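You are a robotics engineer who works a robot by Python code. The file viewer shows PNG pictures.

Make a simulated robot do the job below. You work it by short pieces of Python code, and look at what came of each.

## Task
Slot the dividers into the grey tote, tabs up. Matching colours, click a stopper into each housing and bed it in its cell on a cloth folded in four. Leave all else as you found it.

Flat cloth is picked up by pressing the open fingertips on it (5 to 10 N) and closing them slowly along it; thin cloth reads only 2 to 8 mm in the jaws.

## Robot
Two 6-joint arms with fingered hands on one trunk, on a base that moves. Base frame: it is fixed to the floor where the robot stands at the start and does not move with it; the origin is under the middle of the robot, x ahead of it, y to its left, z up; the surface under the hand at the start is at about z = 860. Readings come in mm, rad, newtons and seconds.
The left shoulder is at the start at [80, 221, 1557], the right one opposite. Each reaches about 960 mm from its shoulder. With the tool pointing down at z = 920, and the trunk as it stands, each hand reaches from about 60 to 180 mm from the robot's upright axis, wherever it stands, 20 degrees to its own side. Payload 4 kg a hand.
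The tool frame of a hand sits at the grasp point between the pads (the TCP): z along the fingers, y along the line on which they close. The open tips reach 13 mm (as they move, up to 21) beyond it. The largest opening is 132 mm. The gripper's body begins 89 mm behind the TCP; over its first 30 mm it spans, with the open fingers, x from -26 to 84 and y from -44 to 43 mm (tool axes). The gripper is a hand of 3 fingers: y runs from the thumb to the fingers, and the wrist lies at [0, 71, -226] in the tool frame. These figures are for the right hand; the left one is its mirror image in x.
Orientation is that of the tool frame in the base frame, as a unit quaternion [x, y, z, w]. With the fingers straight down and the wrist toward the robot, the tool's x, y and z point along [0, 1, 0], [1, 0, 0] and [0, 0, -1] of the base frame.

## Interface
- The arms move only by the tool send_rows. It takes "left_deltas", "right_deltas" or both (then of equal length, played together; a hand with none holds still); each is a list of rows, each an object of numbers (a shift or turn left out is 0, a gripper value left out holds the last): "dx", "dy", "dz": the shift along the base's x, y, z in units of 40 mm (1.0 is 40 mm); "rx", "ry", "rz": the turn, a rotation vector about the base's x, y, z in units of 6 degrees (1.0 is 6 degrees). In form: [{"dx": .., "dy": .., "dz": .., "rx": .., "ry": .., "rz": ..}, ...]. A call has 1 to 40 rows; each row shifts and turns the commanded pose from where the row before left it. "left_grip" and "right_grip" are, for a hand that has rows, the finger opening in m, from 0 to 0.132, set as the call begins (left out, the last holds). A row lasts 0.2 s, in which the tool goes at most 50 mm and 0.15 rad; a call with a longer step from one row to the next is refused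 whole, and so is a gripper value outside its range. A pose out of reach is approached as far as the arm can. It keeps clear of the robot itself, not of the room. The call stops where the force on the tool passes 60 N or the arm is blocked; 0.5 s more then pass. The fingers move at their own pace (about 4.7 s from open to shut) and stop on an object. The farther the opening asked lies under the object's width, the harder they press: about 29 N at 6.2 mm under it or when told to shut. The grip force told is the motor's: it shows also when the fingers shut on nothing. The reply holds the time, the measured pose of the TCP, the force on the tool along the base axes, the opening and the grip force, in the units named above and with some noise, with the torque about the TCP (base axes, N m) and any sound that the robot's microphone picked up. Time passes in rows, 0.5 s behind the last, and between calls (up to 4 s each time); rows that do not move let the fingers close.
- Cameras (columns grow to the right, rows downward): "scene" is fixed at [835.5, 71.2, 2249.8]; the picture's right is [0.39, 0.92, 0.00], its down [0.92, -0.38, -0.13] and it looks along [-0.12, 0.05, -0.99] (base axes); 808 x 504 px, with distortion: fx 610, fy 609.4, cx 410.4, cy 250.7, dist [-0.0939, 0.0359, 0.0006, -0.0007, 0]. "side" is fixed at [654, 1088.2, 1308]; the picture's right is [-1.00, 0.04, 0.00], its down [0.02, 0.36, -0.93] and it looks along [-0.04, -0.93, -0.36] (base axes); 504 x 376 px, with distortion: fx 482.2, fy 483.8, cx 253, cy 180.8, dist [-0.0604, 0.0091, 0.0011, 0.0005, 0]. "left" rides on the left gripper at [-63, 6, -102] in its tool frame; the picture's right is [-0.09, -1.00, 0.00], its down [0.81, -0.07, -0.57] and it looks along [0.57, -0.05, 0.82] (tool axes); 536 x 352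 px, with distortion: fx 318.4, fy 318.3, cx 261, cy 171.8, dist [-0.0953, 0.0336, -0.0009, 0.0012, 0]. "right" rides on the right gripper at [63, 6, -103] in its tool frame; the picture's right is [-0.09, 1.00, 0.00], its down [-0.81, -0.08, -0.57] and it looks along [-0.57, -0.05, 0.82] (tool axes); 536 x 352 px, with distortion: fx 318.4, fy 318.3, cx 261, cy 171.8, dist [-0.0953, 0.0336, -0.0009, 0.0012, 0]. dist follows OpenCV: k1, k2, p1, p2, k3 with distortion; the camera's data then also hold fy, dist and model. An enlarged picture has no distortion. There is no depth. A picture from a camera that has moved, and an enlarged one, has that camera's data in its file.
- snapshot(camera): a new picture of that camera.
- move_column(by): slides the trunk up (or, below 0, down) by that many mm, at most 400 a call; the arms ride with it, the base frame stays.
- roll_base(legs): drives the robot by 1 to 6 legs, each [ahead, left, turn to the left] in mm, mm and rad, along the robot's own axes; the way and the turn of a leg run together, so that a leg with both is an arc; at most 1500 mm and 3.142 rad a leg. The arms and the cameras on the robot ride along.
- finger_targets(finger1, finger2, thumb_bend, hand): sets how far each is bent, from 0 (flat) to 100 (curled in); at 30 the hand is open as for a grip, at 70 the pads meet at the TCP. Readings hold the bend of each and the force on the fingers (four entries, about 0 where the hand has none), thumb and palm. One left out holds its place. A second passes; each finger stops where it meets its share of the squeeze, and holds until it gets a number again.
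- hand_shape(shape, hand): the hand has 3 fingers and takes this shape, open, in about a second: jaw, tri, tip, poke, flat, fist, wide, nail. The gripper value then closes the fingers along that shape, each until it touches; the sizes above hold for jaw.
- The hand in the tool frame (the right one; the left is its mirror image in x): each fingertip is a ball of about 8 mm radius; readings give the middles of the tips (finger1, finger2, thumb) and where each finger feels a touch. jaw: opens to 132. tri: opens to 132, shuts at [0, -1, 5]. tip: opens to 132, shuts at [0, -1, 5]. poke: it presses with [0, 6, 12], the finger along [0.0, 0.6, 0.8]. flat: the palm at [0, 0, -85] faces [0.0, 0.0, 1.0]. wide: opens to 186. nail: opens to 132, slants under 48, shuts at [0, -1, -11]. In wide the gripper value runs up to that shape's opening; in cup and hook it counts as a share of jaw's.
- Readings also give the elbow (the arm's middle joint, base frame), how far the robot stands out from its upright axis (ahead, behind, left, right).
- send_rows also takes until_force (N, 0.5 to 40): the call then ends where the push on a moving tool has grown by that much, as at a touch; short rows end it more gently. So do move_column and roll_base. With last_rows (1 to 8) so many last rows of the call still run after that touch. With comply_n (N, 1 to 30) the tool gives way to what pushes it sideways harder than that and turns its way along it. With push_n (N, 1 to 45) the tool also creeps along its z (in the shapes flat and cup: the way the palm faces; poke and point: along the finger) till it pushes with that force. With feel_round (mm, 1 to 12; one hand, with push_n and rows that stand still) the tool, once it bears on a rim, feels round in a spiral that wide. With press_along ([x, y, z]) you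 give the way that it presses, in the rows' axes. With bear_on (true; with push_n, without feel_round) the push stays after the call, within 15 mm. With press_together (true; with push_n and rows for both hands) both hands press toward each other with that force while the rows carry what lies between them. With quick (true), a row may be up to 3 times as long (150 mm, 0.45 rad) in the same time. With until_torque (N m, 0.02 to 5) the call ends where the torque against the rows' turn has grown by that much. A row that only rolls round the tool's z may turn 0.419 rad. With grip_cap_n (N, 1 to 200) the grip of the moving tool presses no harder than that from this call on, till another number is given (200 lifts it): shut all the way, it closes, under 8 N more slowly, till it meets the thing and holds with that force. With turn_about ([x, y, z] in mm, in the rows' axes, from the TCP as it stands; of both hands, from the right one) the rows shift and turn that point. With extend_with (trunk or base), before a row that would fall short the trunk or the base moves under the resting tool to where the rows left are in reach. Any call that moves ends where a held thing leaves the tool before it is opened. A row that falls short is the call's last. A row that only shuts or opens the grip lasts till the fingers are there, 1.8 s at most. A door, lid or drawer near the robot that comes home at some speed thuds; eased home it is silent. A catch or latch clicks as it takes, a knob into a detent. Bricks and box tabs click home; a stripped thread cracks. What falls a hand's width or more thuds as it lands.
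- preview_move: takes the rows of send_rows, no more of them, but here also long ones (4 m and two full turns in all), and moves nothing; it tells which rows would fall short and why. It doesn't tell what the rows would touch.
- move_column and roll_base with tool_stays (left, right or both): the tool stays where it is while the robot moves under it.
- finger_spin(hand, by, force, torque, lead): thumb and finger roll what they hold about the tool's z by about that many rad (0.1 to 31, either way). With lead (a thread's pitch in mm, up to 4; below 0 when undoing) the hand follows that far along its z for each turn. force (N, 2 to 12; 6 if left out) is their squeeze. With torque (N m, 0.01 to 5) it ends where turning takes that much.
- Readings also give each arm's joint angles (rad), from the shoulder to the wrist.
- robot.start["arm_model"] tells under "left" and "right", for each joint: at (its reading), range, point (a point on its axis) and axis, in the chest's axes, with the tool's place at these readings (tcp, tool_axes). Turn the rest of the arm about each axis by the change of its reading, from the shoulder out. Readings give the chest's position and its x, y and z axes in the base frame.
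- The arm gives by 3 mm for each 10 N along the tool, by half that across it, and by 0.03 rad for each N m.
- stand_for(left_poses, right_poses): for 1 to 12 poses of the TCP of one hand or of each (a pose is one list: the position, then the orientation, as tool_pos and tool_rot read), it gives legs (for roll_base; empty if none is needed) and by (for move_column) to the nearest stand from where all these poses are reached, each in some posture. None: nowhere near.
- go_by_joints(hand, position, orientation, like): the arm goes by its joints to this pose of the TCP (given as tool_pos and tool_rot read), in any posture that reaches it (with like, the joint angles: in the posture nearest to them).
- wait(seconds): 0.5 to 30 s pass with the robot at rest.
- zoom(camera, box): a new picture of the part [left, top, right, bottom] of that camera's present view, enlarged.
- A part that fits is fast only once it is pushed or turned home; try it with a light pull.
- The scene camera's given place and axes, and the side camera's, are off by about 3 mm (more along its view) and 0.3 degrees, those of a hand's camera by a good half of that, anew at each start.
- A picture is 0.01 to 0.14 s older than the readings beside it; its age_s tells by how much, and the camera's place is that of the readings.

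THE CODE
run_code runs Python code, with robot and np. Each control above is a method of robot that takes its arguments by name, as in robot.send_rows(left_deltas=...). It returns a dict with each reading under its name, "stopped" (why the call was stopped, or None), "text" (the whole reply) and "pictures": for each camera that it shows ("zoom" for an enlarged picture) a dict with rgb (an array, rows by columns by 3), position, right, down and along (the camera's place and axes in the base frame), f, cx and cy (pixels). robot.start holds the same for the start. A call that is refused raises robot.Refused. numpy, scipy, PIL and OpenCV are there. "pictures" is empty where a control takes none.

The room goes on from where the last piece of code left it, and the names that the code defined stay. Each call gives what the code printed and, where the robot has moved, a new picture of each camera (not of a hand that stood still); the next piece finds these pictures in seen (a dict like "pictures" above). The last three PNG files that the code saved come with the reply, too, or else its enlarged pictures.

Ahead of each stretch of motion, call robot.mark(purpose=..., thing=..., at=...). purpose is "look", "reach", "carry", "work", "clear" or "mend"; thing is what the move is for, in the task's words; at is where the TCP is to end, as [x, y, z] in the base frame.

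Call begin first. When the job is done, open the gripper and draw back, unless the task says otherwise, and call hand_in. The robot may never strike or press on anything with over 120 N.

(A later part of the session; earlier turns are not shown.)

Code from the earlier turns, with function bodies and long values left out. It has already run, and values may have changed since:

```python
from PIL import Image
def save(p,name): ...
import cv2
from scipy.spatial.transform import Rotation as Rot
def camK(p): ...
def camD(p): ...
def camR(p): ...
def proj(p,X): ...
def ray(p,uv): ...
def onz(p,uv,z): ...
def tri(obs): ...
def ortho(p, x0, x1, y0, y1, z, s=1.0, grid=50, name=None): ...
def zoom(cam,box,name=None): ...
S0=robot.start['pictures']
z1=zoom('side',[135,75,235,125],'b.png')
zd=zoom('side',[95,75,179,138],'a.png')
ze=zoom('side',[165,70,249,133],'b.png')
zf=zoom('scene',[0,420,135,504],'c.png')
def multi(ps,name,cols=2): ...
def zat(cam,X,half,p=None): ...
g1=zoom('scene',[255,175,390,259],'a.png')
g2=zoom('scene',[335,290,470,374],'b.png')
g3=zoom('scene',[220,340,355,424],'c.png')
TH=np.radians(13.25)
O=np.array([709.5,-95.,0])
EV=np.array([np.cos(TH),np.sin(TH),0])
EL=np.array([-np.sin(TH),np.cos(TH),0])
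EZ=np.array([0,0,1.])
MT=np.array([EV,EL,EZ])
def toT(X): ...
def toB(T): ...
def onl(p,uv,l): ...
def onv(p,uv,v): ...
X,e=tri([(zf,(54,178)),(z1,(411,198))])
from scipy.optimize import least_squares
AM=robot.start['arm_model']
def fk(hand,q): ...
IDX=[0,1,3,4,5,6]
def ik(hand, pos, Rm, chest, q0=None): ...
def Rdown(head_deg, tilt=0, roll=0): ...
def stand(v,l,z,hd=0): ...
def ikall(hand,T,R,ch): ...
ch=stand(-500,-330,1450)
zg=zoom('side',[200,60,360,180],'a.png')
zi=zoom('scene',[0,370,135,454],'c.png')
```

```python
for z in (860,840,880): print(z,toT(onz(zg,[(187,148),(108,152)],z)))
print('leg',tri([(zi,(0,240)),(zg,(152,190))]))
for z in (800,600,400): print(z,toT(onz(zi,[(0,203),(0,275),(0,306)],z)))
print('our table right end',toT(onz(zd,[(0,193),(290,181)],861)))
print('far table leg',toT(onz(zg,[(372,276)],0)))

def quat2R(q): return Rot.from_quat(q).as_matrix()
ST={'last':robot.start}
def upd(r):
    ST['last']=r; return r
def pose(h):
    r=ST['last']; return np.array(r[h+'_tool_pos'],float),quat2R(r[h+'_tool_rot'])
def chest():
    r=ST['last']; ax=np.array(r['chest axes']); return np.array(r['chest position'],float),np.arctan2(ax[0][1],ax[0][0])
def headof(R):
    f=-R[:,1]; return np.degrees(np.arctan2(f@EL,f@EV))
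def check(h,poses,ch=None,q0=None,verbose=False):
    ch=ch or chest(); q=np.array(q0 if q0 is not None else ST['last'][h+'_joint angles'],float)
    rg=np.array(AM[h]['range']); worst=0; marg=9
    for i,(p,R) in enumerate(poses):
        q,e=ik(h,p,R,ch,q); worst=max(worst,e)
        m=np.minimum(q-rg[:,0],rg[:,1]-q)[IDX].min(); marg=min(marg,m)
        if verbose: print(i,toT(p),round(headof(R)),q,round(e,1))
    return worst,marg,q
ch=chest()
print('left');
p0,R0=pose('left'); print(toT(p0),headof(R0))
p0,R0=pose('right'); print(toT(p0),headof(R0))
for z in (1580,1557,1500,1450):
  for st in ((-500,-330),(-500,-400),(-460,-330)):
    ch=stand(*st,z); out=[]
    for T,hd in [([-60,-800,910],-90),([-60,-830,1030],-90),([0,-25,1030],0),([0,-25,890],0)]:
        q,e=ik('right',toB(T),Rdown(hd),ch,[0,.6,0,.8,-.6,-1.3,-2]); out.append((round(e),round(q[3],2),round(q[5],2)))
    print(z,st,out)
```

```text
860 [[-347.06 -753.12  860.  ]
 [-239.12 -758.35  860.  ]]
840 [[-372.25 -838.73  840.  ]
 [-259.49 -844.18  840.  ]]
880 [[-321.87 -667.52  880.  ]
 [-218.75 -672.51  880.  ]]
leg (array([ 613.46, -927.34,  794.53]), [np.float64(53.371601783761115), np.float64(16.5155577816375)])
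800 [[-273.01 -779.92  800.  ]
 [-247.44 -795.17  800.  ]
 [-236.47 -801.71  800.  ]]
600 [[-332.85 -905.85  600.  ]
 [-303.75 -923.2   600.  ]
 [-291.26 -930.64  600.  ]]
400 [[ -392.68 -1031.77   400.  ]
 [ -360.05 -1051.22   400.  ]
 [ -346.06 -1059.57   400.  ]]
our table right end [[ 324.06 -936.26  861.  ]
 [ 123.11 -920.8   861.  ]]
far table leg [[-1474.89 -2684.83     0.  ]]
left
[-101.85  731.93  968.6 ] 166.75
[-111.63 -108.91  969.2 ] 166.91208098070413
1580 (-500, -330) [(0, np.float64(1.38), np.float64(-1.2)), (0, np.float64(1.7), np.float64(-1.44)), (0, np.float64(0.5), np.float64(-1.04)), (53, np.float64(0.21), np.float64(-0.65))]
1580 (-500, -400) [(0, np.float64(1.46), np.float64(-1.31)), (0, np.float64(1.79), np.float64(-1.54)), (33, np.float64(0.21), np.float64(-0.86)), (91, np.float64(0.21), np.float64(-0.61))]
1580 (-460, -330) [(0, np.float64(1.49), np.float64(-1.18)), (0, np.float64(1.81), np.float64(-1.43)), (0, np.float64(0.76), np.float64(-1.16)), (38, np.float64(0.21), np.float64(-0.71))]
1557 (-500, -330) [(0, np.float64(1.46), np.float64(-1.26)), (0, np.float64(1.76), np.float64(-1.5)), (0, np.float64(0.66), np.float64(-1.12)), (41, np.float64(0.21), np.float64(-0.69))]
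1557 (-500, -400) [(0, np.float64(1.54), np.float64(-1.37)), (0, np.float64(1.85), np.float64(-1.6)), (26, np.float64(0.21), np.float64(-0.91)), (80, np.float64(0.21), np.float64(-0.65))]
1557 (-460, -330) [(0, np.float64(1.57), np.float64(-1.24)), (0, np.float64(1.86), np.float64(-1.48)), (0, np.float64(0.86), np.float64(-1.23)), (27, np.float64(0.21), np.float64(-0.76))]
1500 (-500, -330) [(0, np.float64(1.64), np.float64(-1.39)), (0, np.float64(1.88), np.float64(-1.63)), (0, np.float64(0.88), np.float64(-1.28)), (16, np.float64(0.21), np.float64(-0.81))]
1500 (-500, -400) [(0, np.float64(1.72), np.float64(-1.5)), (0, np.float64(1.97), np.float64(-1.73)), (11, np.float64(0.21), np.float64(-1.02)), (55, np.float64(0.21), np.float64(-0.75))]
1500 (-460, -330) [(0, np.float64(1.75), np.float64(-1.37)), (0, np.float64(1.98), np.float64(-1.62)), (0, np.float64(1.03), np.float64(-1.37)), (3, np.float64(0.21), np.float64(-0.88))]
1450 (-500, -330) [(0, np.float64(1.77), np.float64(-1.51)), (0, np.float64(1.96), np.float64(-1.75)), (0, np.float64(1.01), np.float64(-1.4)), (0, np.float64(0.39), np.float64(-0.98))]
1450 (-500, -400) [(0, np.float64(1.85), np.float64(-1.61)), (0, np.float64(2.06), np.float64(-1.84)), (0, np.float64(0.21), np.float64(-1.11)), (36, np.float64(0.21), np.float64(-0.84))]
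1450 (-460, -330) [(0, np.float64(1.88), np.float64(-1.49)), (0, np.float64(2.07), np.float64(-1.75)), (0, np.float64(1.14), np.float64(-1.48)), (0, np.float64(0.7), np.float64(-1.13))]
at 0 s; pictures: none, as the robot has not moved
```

```python
for z in (20,60,120): print('base front',z,onz(g1,[(300,157),(200,175),(440,72)],z))
def P2pose(P): return toB(P[:3]),Rdown(P[3],P[4] if len(P)>4 else 0,P[5] if len(P)>5 else 0)
def pose2P(p,R,near=0):
    Rl=Rdown(0).T@R
    a=Rot.from_matrix(Rl).as_euler('ZXY',degrees=True)
    hd=-a[0]; hd+=360*round((near-hd)/360)
    return np.r_[toT(p),hd,a[1],a[2]]
CMD={}
def meas(h): return pose2P(*pose(h),near=CMD[h][3] if h in CMD else 0)
def sync(h=None):
    for k in ([h] if h else ['left','right']): CMD[k]=meas(k)
CMD['left']=pose2P(*pose('left'),near=167); CMD['right']=pose2P(*pose('right'),near=-193)
print(CMD)
def full(P): return np.r_[np.array(P,float),np.zeros(6-len(P))]
def dense(way,blend):
    W=np.array([full(w) for w in way]); d=np.diff(W,axis=0)
    s=np.maximum(np.linalg.norm(d[:,:3],axis=1),np.linalg.norm(d[:,3:],axis=1)*np.pi/180*333)
    S=np.r_[0,np.cumsum(np.maximum(s,1e-6))]; L=S[-1]
    n=max(int(L/1.0),20); u=np.linspace(0,L,n)
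    D=np.stack([np.interp(u,S,W[:,k]) for k in range(6)],1)
    k=int(min(blend,L/2-1)/(L/n)) if blend>0 and len(W)>2 else 0
    if k>1:
        pad=np.r_[2*D[0]-D[k:0:-1],D,2*D[-1]-D[-2:-k-2:-1]]
        ker=np.hanning(2*k+3)[1:-1]; ker/=ker.sum()
        D=np.stack([np.convolve(pad[:,j],ker,'valid') for j in range(6)],1)
    return D,L
def timing(n,ramp):
    w=np.ones(n); r=min(ramp,n//2)
    for i in range(r):
        w[i]=w[n-1-i]=(i+1)/(r+1)
    return np.cumsum(w)/w.sum()
def plan(ways,step=40,blend=40,ramp=3,n=None):
    DL={h:dense([CMD[h]]+list(w),blend) for h,w in ways.items()}
    L=max(v[1] for v in DL.values())
    if n is None:
        n=1
        while np.diff(np.r_[0,timing(n,ramp)]).max()*L>step: n+=1
    t=timing(n,ramp); out={}
    for h,(D,_) in DL.items():
        out[h]=np.stack([np.interp(t*(len(D)-1),np.arange(len(D)),D[:,k]) for k in range(6)],1)
    return out
def torows(P0,Ps):
    rows=[]; p0,R0=P2pose(P0)
    for P in Ps:
        p,R=P2pose(P); d=(p-p0)/40; w=np.degrees(Rot.from_matrix(R@R0.T).as_rotvec())/6
        rows.append(dict(dx=float(d[0]),dy=float(d[1]),dz=float(d[2]),rx=float(w[0]),ry=float(w[1]),rz=float(w[2]))); p0,R0=p,R
    return rows
def show(r=None,hands=('left','right')):
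    r=r or ST['last']
    print('t',r['t'],'stopped',r['stopped'],'chestT',toT(r['chest position']),'hd %.2f'%np.degrees(chest()[1]-TH))
    for h in hands:
        print(' ',h,meas(h),'F',np.array(r[h+'_contact_force'])@MT.T,'Tq',np.array(r[h+'_ft_torque'])@MT.T,'w',r[h+'_width'],'g',r[h+'_grip_force'],'q',np.array(r[h+'_joint angles']))
    for line in r['text'].split('\n'):
        if not line.startswith(('left_','right_','t:','trunk travel','robot x','stands out','chest ')): print('  >',line)
def dry(ways,step=40,blend=40,ramp=3,n=None,ch=None):
    pl=plan(ways,step,blend,ramp,n)
    for h,Ps in pl.items():
        w,m,q=check(h,[P2pose(P) for P in Ps],ch)
        print(h,'rows',len(Ps),'ik err %.1f margin %.2f'%(w,m),q)
    if len(Ps)<=40 and ch is None:
        print(robot.preview_move(**{h+'_deltas':torows(CMD[h],Ps) for h,Ps in pl.items()})['text'])
def play(pl,grip=None,hold=0,quiet=False,**kw):
    n=len(next(iter(pl.values())))
    pl={h:np.r_[Ps,np.repeat(Ps[-1:],hold,0)] for h,Ps in pl.items()}; n+=hold
    for a in range(0,n,40):
        args={h+'_deltas':torows(CMD[h],Ps[a:a+40]) for h,Ps in pl.items()}
        if grip and a==0:
            for h,g in grip.items(): args[h+'_grip']=g/1000
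        r=upd(robot.send_rows(**args,**kw))
        for h,Ps in pl.items(): CMD[h]=Ps[a:a+40][-1].copy()
        if r['stopped'] or 'push_n' in kw or 'comply_n' in kw:
            for h in pl: sync(h)
        if r['stopped']: break
    if not quiet: show(r,list(pl))
    return r
def go(ways,grip=None,step=40,blend=40,ramp=3,n=None,hold=0,quiet=False,**kw):
    return play(plan(ways,step,blend,ramp,n),grip,hold,quiet,**kw)
def mark(purpose,thing,T): robot.mark(purpose=purpose,thing=thing,at=[float(round(x,1)) for x in toB(T[:3])])
def rel2T(x,y,z,hd):
    cp,chh=chest(); p=cp*[1,1,0]+Rot.from_euler('z',chh).apply([x,y,0])+[0,0,z]
    return np.r_[toT(p),hd+np.degrees(chh-TH),0,0]
# right hand pre-grasp relative to the stand (-460,-110)
PR=rel2T(-90+460,-795+110,1060,-90); PL=rel2T(330,340,1120,75)
print(PR,PL)
ways={'left':[CMD['left']+[0,-5,25,-14,0,0],PL],'right':[CMD['right']+[-5,-25,15,15,0,0],PR]}
dry(ways)
ch=stand(-460,-110,1500)
for T,hd in [([-85,-800,905],-90),([-95,-840,905],-90),([0,-25,1000],0),([0,-25,890],0),([-35,0,1000],-90),([-35,0,890],-90)]:
    print(T,hd,*ik('right',toB(T),Rdown(hd),ch,[0,.6,0,.8,-.6,-1.3,-2]))
```

```text
base front 20 [[ 246.46 -110.66   20.  ]
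 [ 233.03 -172.7    20.  ]
 [ 229.62   -9.5    20.  ]]
base front 60 [[ 257.03 -107.4    60.  ]
 [ 243.84 -168.33   60.  ]
 [ 240.49   -8.05   60.  ]]
base front 120 [[ 272.88 -102.51  120.  ]
 [ 260.05 -161.77  120.  ]
 [ 256.8    -5.88  120.  ]]
{'left': array([-101.85,  731.93,  968.6 ,  166.75,    0.  ,    0.  ]), 'right': array([-111.63, -108.91,  969.2 , -193.09,    0.  ,   -0.16])}
[-460.48 -496.17 1060.   -103.25    0.      0.  ] [-264.48  510.72 1120.     61.75    0.      0.  ]
left rows 19 ik err 0.0 margin 0.00 [ 0.22 -0.27  0.    2.43 -0.62 -1.75 -2.3 ]
right rows 19 ik err 28.9 margin 0.00 [ 0.93  0.32  0.    1.57 -0.41 -1.32 -2.52]
right hand would fall short: row 3, 4, 5, 6, 7, 8, 9, 10, 11, 12, 13, 14, 15, 16, 17, 18, 19 (row 3: joint 5 at its end (1 is at the shoulder); short by 10.0 mm and 0.087 rad; another posture of the arm reaches the last pose; with extend_with the robot looks for a place from which the rows are in reach)
left fingertips at the last pose, as now bent (base frame): [[303.0, 272.0, 1116.0], [327.0, 265.0, 1116.0], [354.0, 412.0, 1117.0]]
right fingertips at the last pose, as now bent (base frame): [[362.0, -610.0, 1057.0], [386.0, -610.0, 1057.0], [373.0, -759.0, 1058.0]]
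[-85, -800, 905] -90 [ 0.93  0.32  0.    1.29 -0.46 -1.06 -2.38] 2.206086799593761e-12
[-95, -840, 905] -90 [ 0.99  0.4   0.    1.16 -0.44 -1.   -2.43] 4.1709313448997935e-13
[0, -25, 1000] 0 [-0.78  0.18  0.    1.75 -0.47 -1.42 -2.42] 3.194935260613217e-13
[0, -25, 890] 0 [-0.78  0.15  0.    1.47 -0.52 -1.14 -2.26] 6.489973695604994e-13
[-35, 0, 1000] -90 [-0.84  0.3   0.    1.5  -0.57 -2.01 -1.04] 65.84839227233277
[-35, 0, 890] -90 [-0.86  0.44  0.    1.05 -0.48 -2.01 -0.81] 1.843640171698706
at 0 s; pictures: scene, side
```

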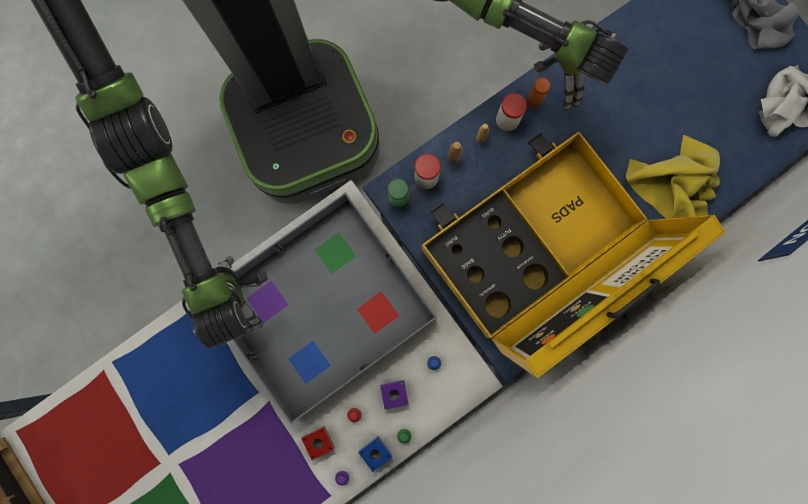

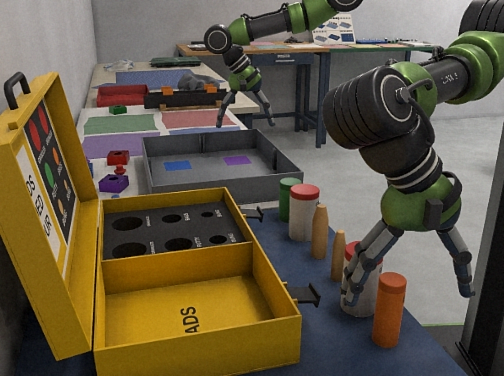

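```python
ways={'left':[CMD['left']+[0,-5,25,-14,0,0],PL],'right':[rel2T(625,-330,972,-152),rel2T(545,-520,1020,-118),PR]}
dry(ways)
ch=stand(-460,-110,1557)
for T,hd,ro in [([-85,-800,905],-90,0),([-95,-840,905],-90,0),([-95,-840,905],-90,-12),([0,-25,1000],0,0),([0,-25,890],0,0),([-35,0,995],-90,-12),([-35,0,890],-90,-12),([-35,0,995],-90,12)]:
    print(T,hd,ro,Rdown(hd,0,ro)[:,2]@MT.T,*ik('right',toB(T),Rdown(hd,0,ro),ch,[0,.6,0,.8,-.6,-1.3,-2]))
```

```text
left rows 19 ik err 0.0 margin 0.00 [ 0.22 -0.27  0.    2.43 -0.62 -1.75 -2.3 ]
right rows 19 ik err 0.0 margin 0.03 [ 0.93  0.32  0.    1.57 -0.41 -1.32 -2.52]
every row is in reach
left fingertips at the last pose, as now bent (base frame): [[303.0, 272.0, 1116.0], [327.0, 265.0, 1116.0], [354.0, 412.0, 1117.0]]
right fingertips at the last pose, as now bent (base frame): [[361.0, -610.0, 1056.0], [385.0, -610.0, 1056.0], [373.0, -759.0, 1057.0]]
[-85, -800, 905] -90 0 [ 0.  0. -1.] [ 0.93  0.35  0.    1.07 -0.52 -0.9  -2.28] 4.177085898908756e-13
[-95, -840, 905] -90 0 [ 0.  0. -1.] [ 0.99  0.45  0.    0.92 -0.51 -0.83 -2.32] 3.3887941831684446e-13
[-95, -840, 905] -90 -12 [ 0.21  0.   -0.98] [ 1.07  0.36  0.    1.04 -0.27 -0.71 -2.42] 6.4525665415382585e-12
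[0, -25, 1000] 0 0 [ 0.  0. -1.] [-0.78  0.16  0.    1.62 -0.49 -1.27 -2.34] 2.335495824272266e-13
[0, -25, 890] 0 0 [ 0.  0. -1.] [-0.78  0.18  0.    1.27 -0.57 -0.99 -2.16] 4.742799115093033e-13
[-35, 0, 995] -90 -12 [ 0.21  0.   -0.98] [-0.92  0.3   0.    1.37 -0.63 -2.01 -0.78] 18.70226500895312
[-35, 0, 890] -90 -12 [ 0.21  0.   -0.98] [-0.93  0.4   0.    0.94 -0.55 -1.81 -0.57] 2.4707618628028343e-13
[-35, 0, 995] -90 12 [-0.21 -0.   -0.98] [-0.79  0.76  0.    0.54 -0.39 -2.01 -0.94] 35.60447235323008
at 0 s; pictures: scene, side
```

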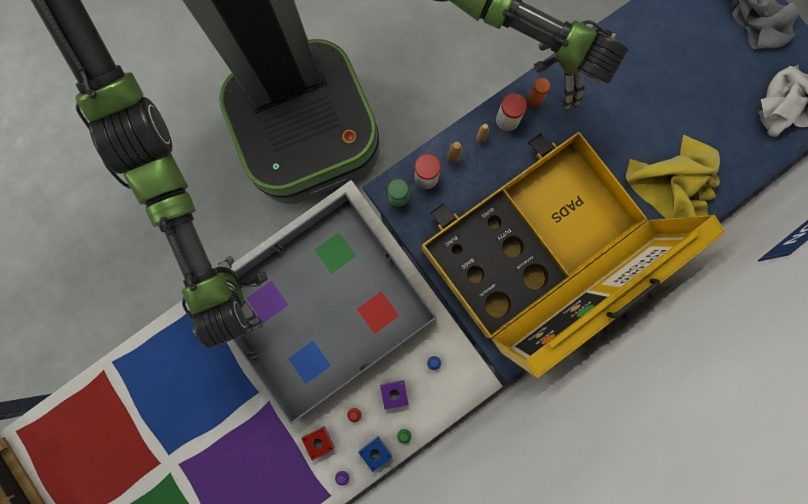

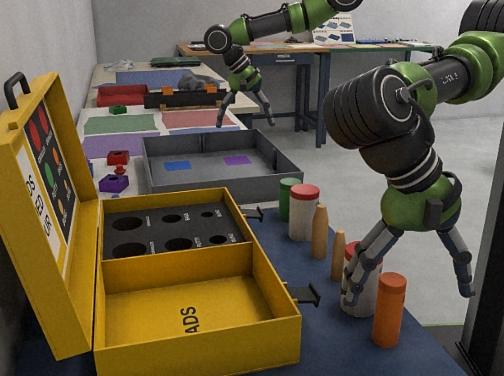

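```python
PL=rel2T(380,350,1110,75)
ways={'left':[CMD['left']+[0,-5,25,-14,0,0],PL],'right':[rel2T(625,-330,972,-152),rel2T(545,-520,1020,-118),PR]}
mark('reach','long divider',[-90,-795,1060])
r=go(ways,grip={'right':30})
print(r['right_fingertips'])
def drive(v,l,hd=0,**kw):
    cp,chh=chest(); th=TH+np.radians(hd)-chh
    d=Rot.from_euler('z',-chh).apply(toB([v,l,0])-cp*[1,1,0])[:2]
    if abs(th)>1e-4:
        V=np.array([[np.sin(th),-(1-np.cos(th))],[1-np.cos(th),np.sin(th)]])/th; d=np.linalg.solve(V,d)
    if abs(th)<0.008: th=0
    r=upd(robot.roll_base(legs=[[float(d[0]),float(d[1]),float(th)]],**kw)); sync(); show(r); return r
if not r['stopped']: r=drive(-460,-110)
```

```text
t 5.1 stopped None chestT [-666.8   253.27 1556.8 ] hd -13.25
  left [-214.63  508.63 1111.2    62.05    0.08   -0.24] F [-1.29  0.61 -0.3 ] Tq [-0.09 -0.2  -0.03] w 131.8 g 0.1 q [ 0.21 -0.14  0.    2.29 -0.62 -1.75 -2.29]
  right [-462.97 -496.71 1061.4  -103.37   -0.23    0.23] F [0.  0.  0.4] Tq [ 0.06 -0.02 -0.02] w 30.0 g 0.1 q [ 0.93  0.32  0.    1.58 -0.41 -1.33 -2.52]
  > left joints allow a turn about the tool's z of: [0.698, -0.349]
  > right joints allow a turn about the tool's z of: [1.222, -0.349]
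[[12.4, 22.2, 5.4], [-11.9, 22.5, 5.6], [-0.2, -23.7, 4.0]]
t 8.6 stopped None chestT [-454.42 -108.74 1556.8 ] hd 1.07
  left [ -79.23  250.32 1111.6    75.83   -0.     -0.11] F [-1.23 -0.43 -0.9 ] Tq [ 0.1  -0.19 -0.01] w 131.8 g 0.1 q [ 0.22 -0.14  0.    2.3  -0.62 -1.75 -2.29]
  right [ -71.31 -784.95 1061.5   -89.     -0.26    0.2 ] F [ 0.19 -0.05  0.9 ] Tq [ 0.05 -0.    0.  ] w 30.0 g 0.0 q [ 0.93  0.32  0.    1.58 -0.41 -1.33 -2.52]
at 9 s; pictures: scene, right, left, side
```

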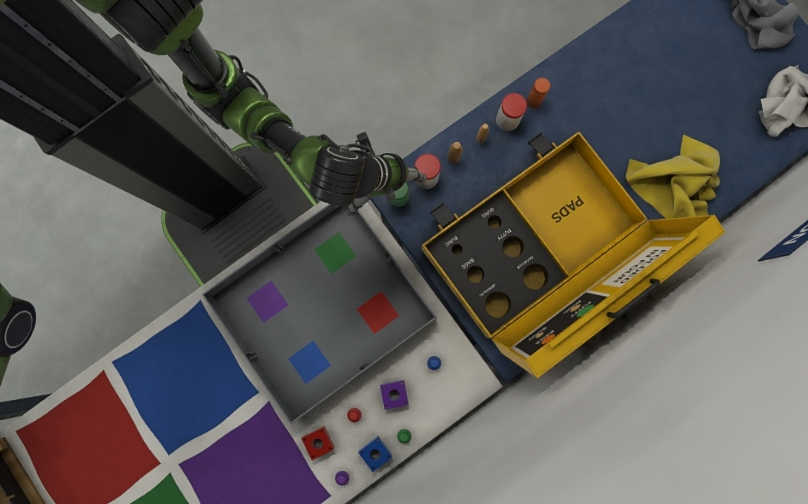

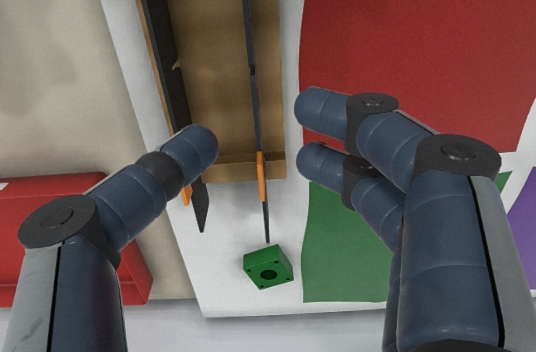

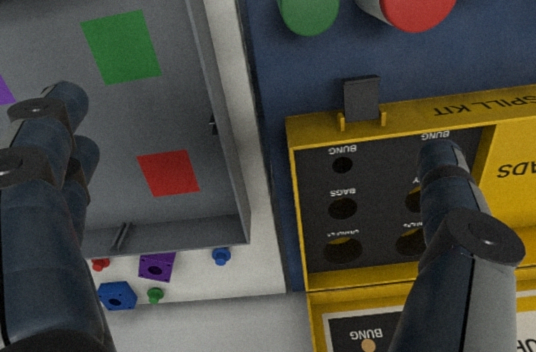

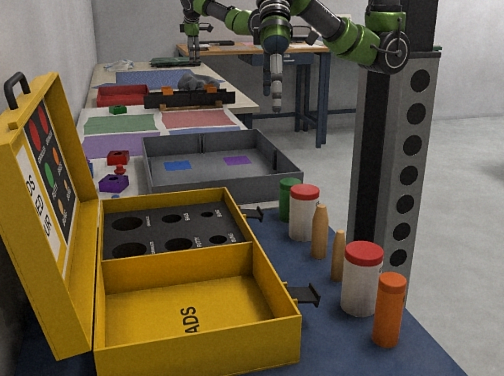

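```python
S1=dict(seen); R1=dict(ST['last'])
r1=zoom('right',[130,0,330,131],'a.png')
r2=zoom('right',[140,140,340,271],'b.png')
r3=zoom('right',[200,220,400,351],'c.png')
print(S1['right']['position'],toT(S1['right']['position']))
```

```text
[ 757.  -885.7 1164.3] [-134.99 -780.54 1164.3 ]
at 9 s; pictures: a.png, b.png, c.png
```

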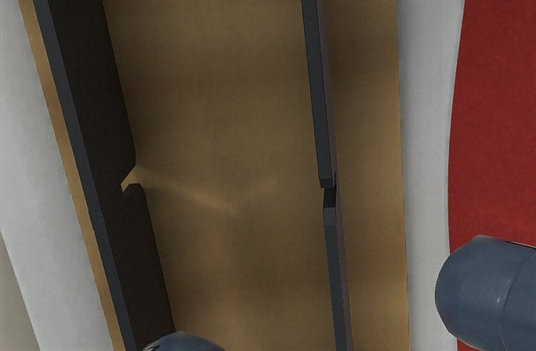

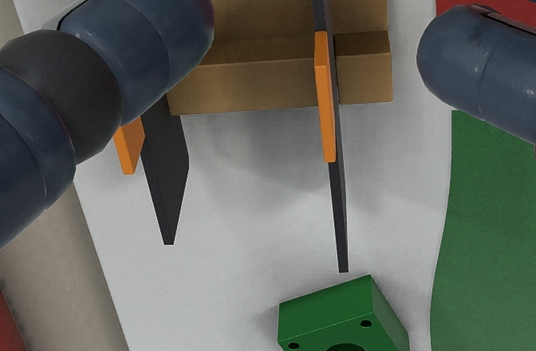

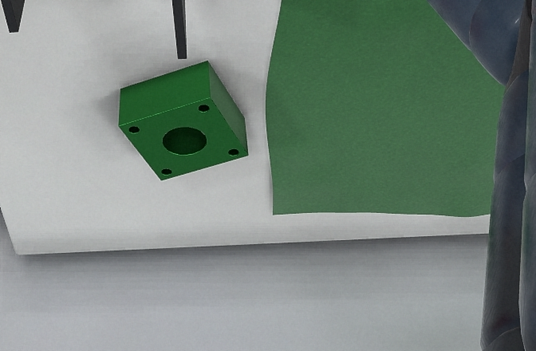

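```python
X,e=tri([(r2,(343.5,272)),(z1,(43,168))]); print('long far top',toT(X),e)
X,e=tri([(r2,(169,244)),(z1,(66,151))]); print('short far top',toT(X),e)
X,e=tri([(r2,(329,162)),(z1,(142,136))]); print('tab far top',toT(X),e)
X,e=tri([(r3,(273,214)),(zd,(-60,250))]); 
for z in (920,923):
    print(z,'long',toT(onz(r1,[(309,0),(325,179),(329.5,225),(342,350)],z)),toT(onz(r2,[(343.5,272),(339,272),(348,272)],z)))
    print(z,'short',toT(onz(r1,[(42,0),(96,208),(101,229),(132,350)],z)),toT(onz(r2,[(169,244)],z)))
print('tab',toT(onz(r2,[(320,35),(329,162)],944)))
print('green housing top',toT(onz(r3,[(119,125),(212,96),(248,156),(161,181),(185,141)],887)))
print('green housing bottom',toT(onz(r3,[(120,89),(208,60)],861)))
print('green cloth',toT(onz(r3,[(273,214)],862)),toT(onz(r2,[(452,110)],862)))
print('table corner',toT(onz(r3,[(17,255),(488,234)],861)))
print('rack',toT(onz(r1,[(397,0),(408,340)],871)))
print('scene: slot', toT(onz(zf,[(37,458),(54,484)],922)),toT(onz(zf,[(92,447)],897)))
```

```text
long far top [ 125.35 -792.06  925.15] [np.float64(0.7203635566078491), np.float64(0.13543429738958268)]
short far top [ 102.89 -860.77  925.13] [np.float64(2.2153710241333107), np.float64(0.8401589298474104)]
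tab far top [  46.5  -792.37  946.99] [np.float64(3.000749498111983), np.float64(1.0674005692532553)]
920 long [[-112.28 -792.93  920.  ]
 [ -65.61 -793.08  920.  ]
 [ -51.67 -793.    920.  ]
 [  -8.69 -792.68  920.  ]] [[ 131.38 -792.37  920.  ]
 [ 131.24 -794.27  920.  ]
 [ 131.53 -790.47  920.  ]]
920 short [[-117.59 -863.18  920.  ]
 [ -62.25 -863.01  920.  ]
 [ -55.75 -863.13  920.  ]
 [ -14.08 -863.16  920.  ]] [[ 109.23 -862.86  920.  ]]
923 long [[-112.56 -792.78  923.  ]
 [ -66.46 -792.92  923.  ]
 [ -52.7  -792.85  923.  ]
 [ -10.25 -792.53  923.  ]] [[ 128.11 -792.22  923.  ]
 [ 127.97 -794.1   923.  ]
 [ 128.26 -790.35  923.  ]]
923 short [[-117.8  -862.17  923.  ]
 [ -63.14 -862.    923.  ]
 [ -56.73 -862.12  923.  ]
 [ -15.57 -862.14  923.  ]] [[ 106.23 -861.85  923.  ]]
tab [[  -0.85 -791.82  944.  ]
 [  50.32 -792.75  944.  ]]
green housing top [[ 216.01 -830.84  887.  ]
 [ 196.61 -780.3   887.  ]
 [ 248.03 -762.5   887.  ]
 [ 267.04 -812.3   887.  ]
 [ 232.23 -796.48  887.  ]]
green housing bottom [[ 217.77 -831.62  861.  ]
 [ 198.04 -781.23  861.  ]]
green cloth [[ 344.08 -745.72  862.  ]] [[  93.1  -739.75  862.  ]]
table corner [[ 380.1  -919.63  861.  ]
 [ 379.86 -602.85  861.  ]]
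rack [[-105.63 -767.59  871.  ]
 [  14.19 -768.34  871.  ]]
scene: slot [[ -56.33 -797.46  922.  ]
 [ -44.37 -797.09  922.  ]] [[ -51.41 -795.56  897.  ]]
at 9 s; pictures: none, as the robot has not moved
```

```python
from scipy import ndimage as ndi
def samp(im,uv):
    uv=np.asarray(uv,np.float32); sh=uv.shape[:-1]
    u=uv.reshape(-1,2)
    return np.stack([ndi.map_coordinates(im[...,c],[u[:,1],u[:,0]],order=1,mode='nearest') for c in range(3)],-1).reshape(*sh,3)
def edgefit(p,a,b,w=8,n=40,trim=.12):
    im=cv2.GaussianBlur(np.asarray(p['rgb']).astype(np.float32),(0,0),.8)
    a=np.array(a,float);b=np.array(b,float); t=(b-a)/np.linalg.norm(b-a); nn=np.array([-t[1],t[0]])
    s=np.linspace(trim,1-trim,n); o=np.arange(-w,w+.01,.25)
    c=a+(b-a)*s[:,None]; H,W=im.shape[:2]
    ok=(c[:,0]>2)&(c[:,0]<W-3)&(c[:,1]>2)&(c[:,1]<H-3); c=c[ok]
    pr=samp(im,c[:,None,:]+o[None,:,None]*nn)
    g=np.linalg.norm(pr[:,4:]-pr[:,:-4],axis=2); oo=o[2:-2]
    k=g.argmax(1); off=[]
    for gi,ki in zip(g,k):
        sl=slice(max(ki-5,0),ki+6); ww=np.maximum(gi[sl]-.5*gi[ki],0); off.append((oo[sl]*ww).sum()/max(ww.sum(),1e-9))
    pts=c+np.array(off)[:,None]*nn
    for _ in range(3):
        vx,vy,x0,y0=cv2.fitLine(pts.astype(np.float32),cv2.DIST_HUBER,.3,.01,.01).ravel()
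        res=(pts-[x0,y0])@[-vy,vx]; keep=np.abs(res)<max(.4,2.5*np.median(np.abs(res))); pts=pts[keep]
    return np.array([x0,y0]),np.array([vx,vy])
def quadfit(p,c,w=8):
    c=np.array(c,float)
    for ww in (w,3):
        L=[edgefit(p,c[i],c[(i+1)%4],ww) for i in range(4)]; out=[]
        for i in range(4):
            (a,u),(b,v)=L[i-1],L[i]; s=np.linalg.solve(np.c_[u,-v],b-a); out.append(a+u*s[0])
        c=np.array(out)
    return c
def draw(p,pts,col=(255,255,0),im=None,r=3):
    im=np.ascontiguousarray(np.asarray(p['rgb']).astype(np.uint8)).copy() if im is None else im
    for u in np.atleast_2d(pts):
        if np.all(np.abs(u)<5000): cv2.circle(im,(int(round(u[0]*8)),int(round(u[1]*8))),r*8,col,1,cv2.LINE_AA,3)
    return im
PATCH={'green':(-85,93),'red':(85,93),'blue':(85,-93),'purple':(-85,-93)}
def sq(c,h,z): return np.array([[c[0]+a*h,c[1]+b*h,z] for a,b in ((-1,-1),(-1,1),(1,1),(1,-1))],float)
OBS=[]; ims=[]
for k,c in PATCH.items():
    Q=toB(sq(c,35,864)); p=zat('scene',Q.mean(0),68,S1['scene'])
    uv=quadfit(p,proj(p,Q),22); ims.append(draw(p,uv)[::2,::2])
    T=toT(onz(p,uv,864)); print('scene',k,T.mean(0),T[:,:2].ravel())
    for i in range(4): OBS.append(('scene',p,(k,i),uv[i]))
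for k in ('green','red'):
    Q=toB(sq(PATCH[k],35,864)); p=zat('left',Q.mean(0),75,S1['left'])
    uv=quadfit(p,proj(p,Q),22); ims.append(draw(p,uv)[::2,::2])
    T=toT(onz(p,uv,864)); print('left',k,T.mean(0),T[:,:2].ravel())
    for i in range(4): OBS.append(('left',p,(k,i),uv[i]))
multi(ims,'a.png',3)
t1=zoom('scene',[180,250,315,334],'b.png')
t2=zoom('scene',[320,215,455,299],'c.png')
```

```text
scene green [-79.74  94.04 864.  ] [-114.59   58.98 -114.78  128.9   -44.88  129.11  -44.7    59.16]
scene red [ 88.03  94.46 864.  ] [ 53.18  59.4   52.96 129.31 122.87 129.53 123.1   59.59]
scene blue [ 88.66 -95.63 864.  ] [  53.77 -130.71   53.54  -60.68  123.52  -60.55  123.81 -130.59]
scene purple [-79.13 -96.01 864.  ] [-113.98 -131.1  -114.25  -61.09  -44.27  -60.91  -44.03 -130.94]
left green [-82.8   96.71 864.  ] [-117.67   61.94 -117.64  131.6   -47.95  131.48  -47.96   61.82]
left red [ 84.86  96.46 864.  ] [ 49.97  61.67  49.94 131.41 119.76 131.21 119.78  61.55]
at 9 s; pictures: a.png, b.png, c.png
```

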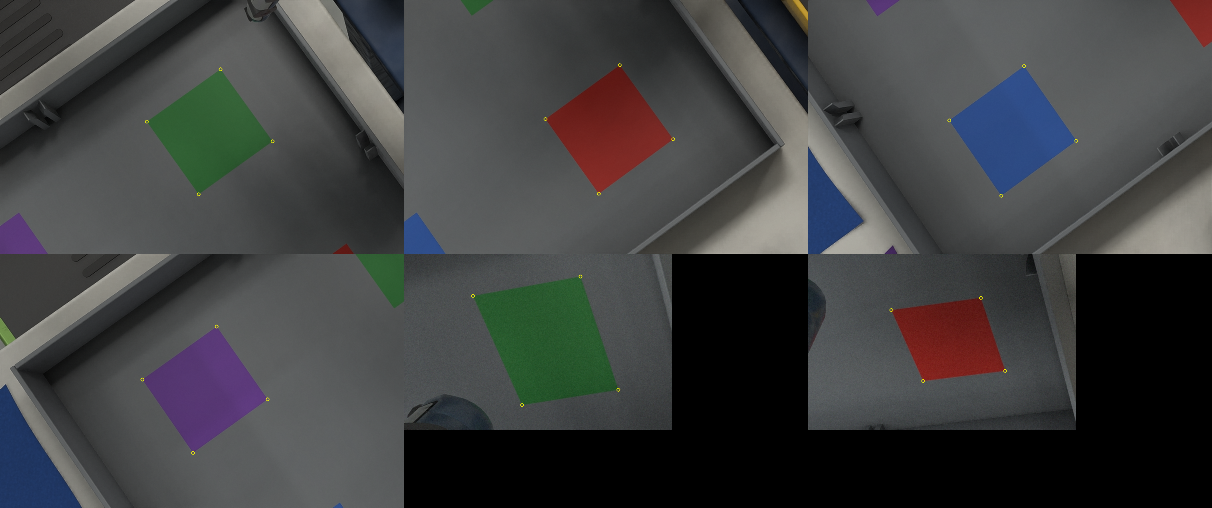

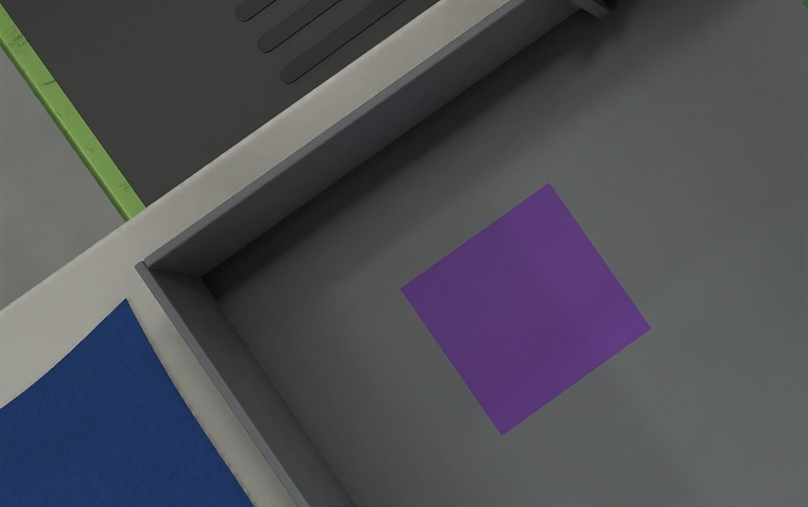

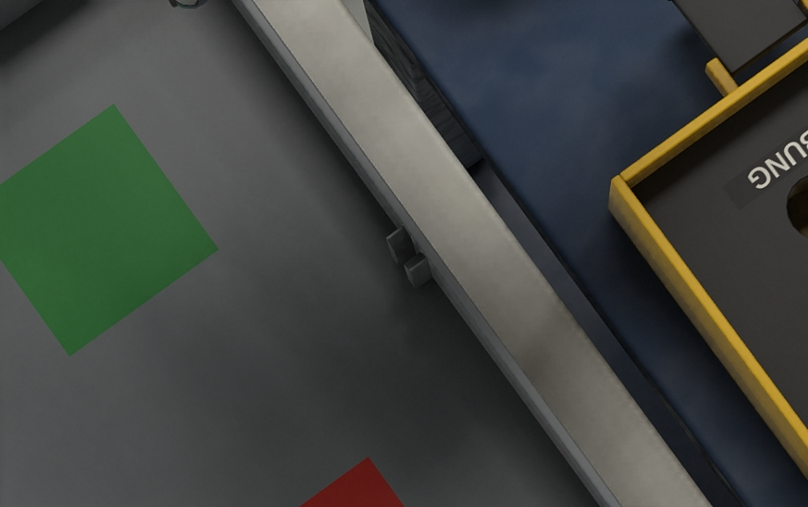

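```python
def tips(h,r=None):
    r=r or ST['last']; p=np.array(r[h+'_tool_pos']); R=quat2R(r[h+'_tool_rot'])
    return p+np.array(r[h+'_fingertips'])@R.T
def drawtips(p,T,im=None):
    im=np.ascontiguousarray(np.asarray(p['rgb']).astype(np.uint8)).copy() if im is None else im
    for X in T:
        d=X-p['position']; d/=np.linalg.norm(d); a=np.cross(d,[0.3,0.5,.8]); a/=np.linalg.norm(a); b=np.cross(d,a)
        t=np.linspace(0,2*np.pi,40); C=X+8*(np.cos(t)[:,None]*a+np.sin(t)[:,None]*b)
        for u in proj(p,C): 
            if np.all(np.abs(u)<5000): cv2.circle(im,(int(round(u[0])),int(round(u[1]))),1,(255,255,0),-1)
    return im
r4=zoom('right',[160,70,360,201])
im=drawtips(r4,tips('right')); Image.fromarray(cv2.resize(im,None,fx=2,fy=2,interpolation=cv2.INTER_CUBIC)).save('a.png')
c=[(t1,(135,265)),(g1,(541,107)),(g2,(609,166)),(g3,(427,502))]
for z in (924,926): print([toT(onz(p,[u],z))[0,:2] for p,u in c])
print('guide tops right',toT(onz(g3,[(160,88),(180,122),(171,76),(193,101)],918)))
print('guide tops left',toT(onz(t2,[(386,238),(400,226),(416,286),(429,277),(399,264),(405,265)],918)))
```

```text
[array([-166.83, -194.34]), array([-167.83,  191.68]), array([175.26, 193.06]), array([ 176.72, -192.94])]
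[array([-166.34, -193.84]), array([-167.33,  191.59]), array([175.24, 192.97]), array([ 176.7 , -192.45])]
guide tops right [[  -2.88 -190.16  918.  ]
 [  11.66 -191.09  918.  ]
 [  -4.12 -184.45  918.  ]
 [   8.15 -182.97  918.  ]]
guide tops left [[ -3.98 181.52 918.  ]
 [ -4.58 188.29 918.  ]
 [ 16.95 180.11 918.  ]
 [ 17.04 185.92 918.  ]
 [  6.66 179.78 918.  ]
 [  8.26 181.36 918.  ]]
at 9 s; pictures: a.png
```

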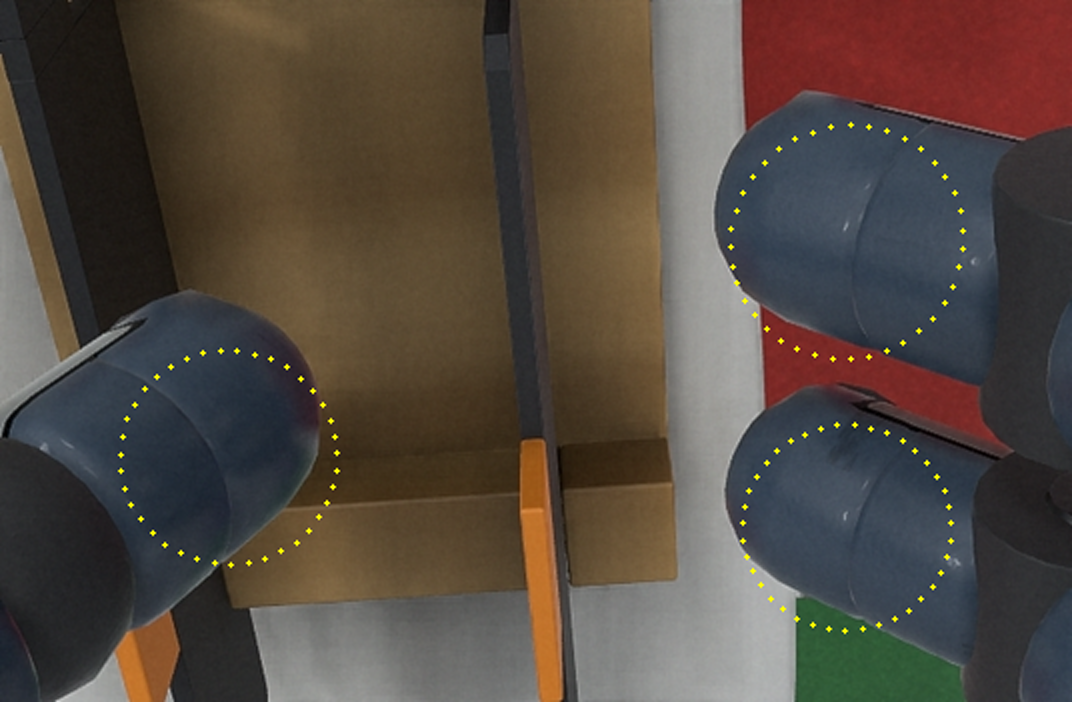

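```python
G=[-83,-791.2,910,-90]
mark('reach','long divider',G)
r=go({'right':[[-83,-791.2,990,-90],G]},step=32,hold=1)
r5=zoom('right',[160,0,400,158],'a.png')
```

```text
t 10.6 stopped None chestT [-453.97 -109.46 1556.8 ] hd 1.06
  right [ -82.69 -791.41  909.6   -89.81   -0.11   -0.01] F [0.7  0.35 0.9 ] Tq [ 0.    0.09 -0.02] w 30.0 g 0.1 q [ 0.96  0.31  0.    1.15 -0.49 -0.93 -2.32]
  > right joints allow a turn about the tool's z of: [1.571, -0.349]
at 11 s; pictures: scene, right, side, a.png
```

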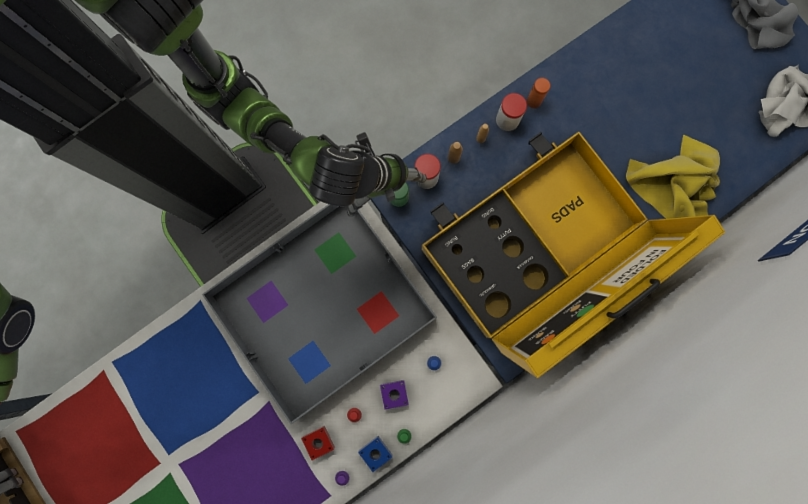

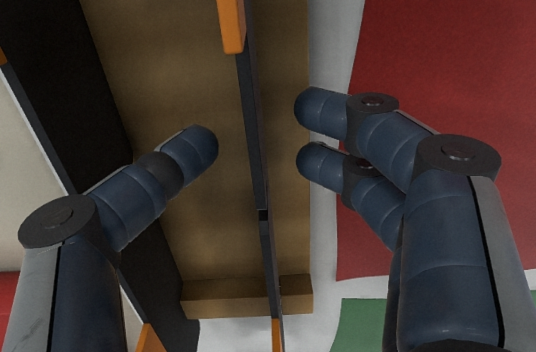

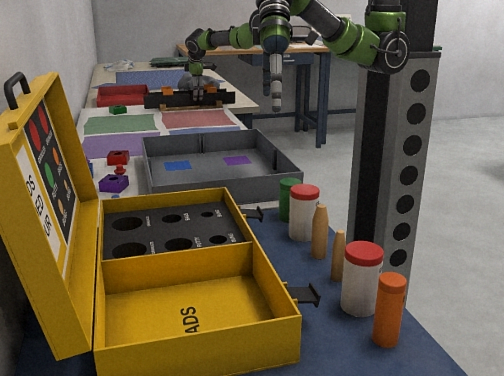

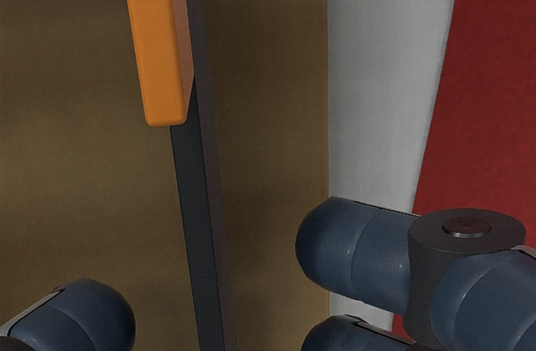

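```python
S2=dict(seen)
print('before: top edge',toT(onz(S2['right'],[(243,60),(260,200),(265,230),(274,310)],925)))
def grip(h,w,n=1,quiet=False,**kw):
    r=upd(robot.send_rows(**{h+'_deltas':[dict(dx=0.)]*n,h+'_grip':w/1000},**kw))
    if r['stopped'] or 'push_n' in kw: sync(h)
    if not quiet: show(r,[h]); print('  tips',r[h+'_fingertips'],'ff',r[h+'_finger forces'])
    return r
r=grip('right',0)
mark('carry','long divider',[1.3,-24,900])
r=go({'right':[[-83,-791.2,945,-90]]},step=14,ramp=2,until_force=15)
print(r['right_fingertips'],r['right_finger forces'])
```

```text
before: top edge [[-122.83 -792.95  925.  ]
 [ -73.34 -792.88  925.  ]
 [ -58.13 -792.36  925.  ]
 [  -1.89 -792.58  925.  ]]
t 13.3 stopped None chestT [-453.95 -109.37 1556.8 ] hd 1.06
  right [ -82.34 -792.11  909.6   -89.81   -0.23   -0.03] F [0.05 1.53 0.5 ] Tq [-0.01  0.03 -0.02] w 2.0 g 29.2 q [ 0.96  0.31  0.    1.15 -0.49 -0.93 -2.32]
  > right joints allow a turn about the tool's z of: [1.571, -0.349]
  tips [[11.1, 5.7, 4.9], [-12.0, 5.6, 4.2], [-0.6, -8.3, 3.4]] ff [14.2, 13.9, 0.0, 0.1, 27.0, 0.1]
t 15.2 stopped None chestT [-453.97 -109.46 1556.8 ] hd 1.06
  right [ -82.22 -792.04  944.8   -89.92   -0.11   -0.01] F [ 0.14  0.17 -0.7 ] Tq [ 0.01  0.01 -0.03] w 2.0 g 28.6 q [ 0.96  0.29  0.    1.28 -0.46 -1.03 -2.38]
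  > right joints allow a turn about the tool's z of: [2.094, -0.349]
[[11.1, 5.7, 4.9], [-12.0, 5.6, 4.2], [-0.6, -8.3, 3.4]] [14.3, 13.6, 0.0, 0.1, 27.7, 0.0]
at 15 s; pictures: scene, right, side
```

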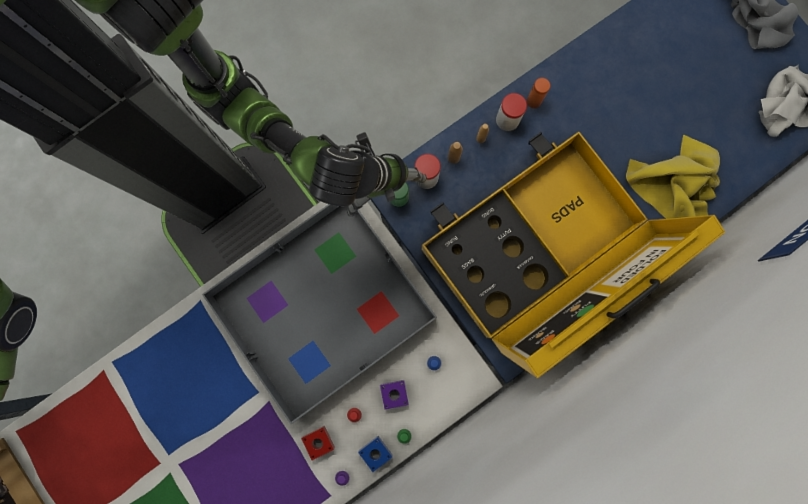

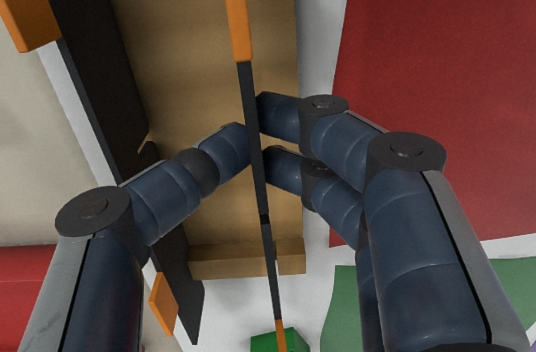

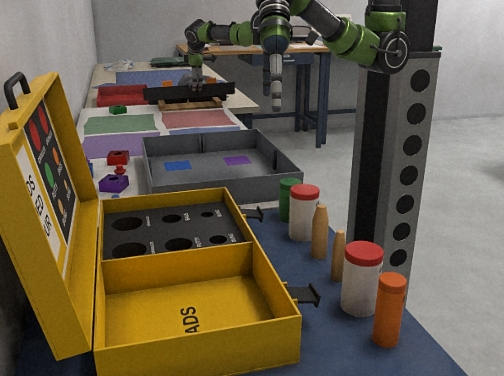

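```python
ways={'right':[[-83,-780,1000,-90],[-20,-400,1005,-42],[1,-40,1000,0],[1,-22,972,0]]}
dry(ways,step=42,blend=70)
r=go(ways,step=42,blend=70,hold=1)
d1=zat('scene',toB([2,-185,950]),68,seen['scene']); d2=zat('scene',toB([2,185,950]),68,seen['scene'])
multi([d1,d2],'a.png',1)
d3=zoom('right',[190,220,370,338],'b.png')
d4=zoom('side',[165,105,265,180],'c.png')
```

```text
right rows 23 ik err 0.0 margin 0.44 [-0.77  0.14  0.    1.56 -0.51 -1.21 -2.29]
every row is in reach
right fingertips at the last pose, as now bent (base frame): [[713.0, -129.0, 966.0], [708.0, -106.0, 966.0], [724.0, -114.0, 968.0]]
t 21.0 stopped None chestT [-453.86 -106.82 1556.8 ] hd 1.06
  right [  1.82 -21.08 972.    -0.01  -0.02   0.16] F [-0.41 -0.01  0.1 ] Tq [ 0.01 -0.08 -0.01] w 2.0 g 28.8 q [-0.78  0.13  0.    1.58 -0.51 -1.22 -2.29]
  > right joints allow a turn about the tool's z of: [1.396, -0.524]
at 21 s; pictures: scene, right, side, a.png, b.png, c.png
```

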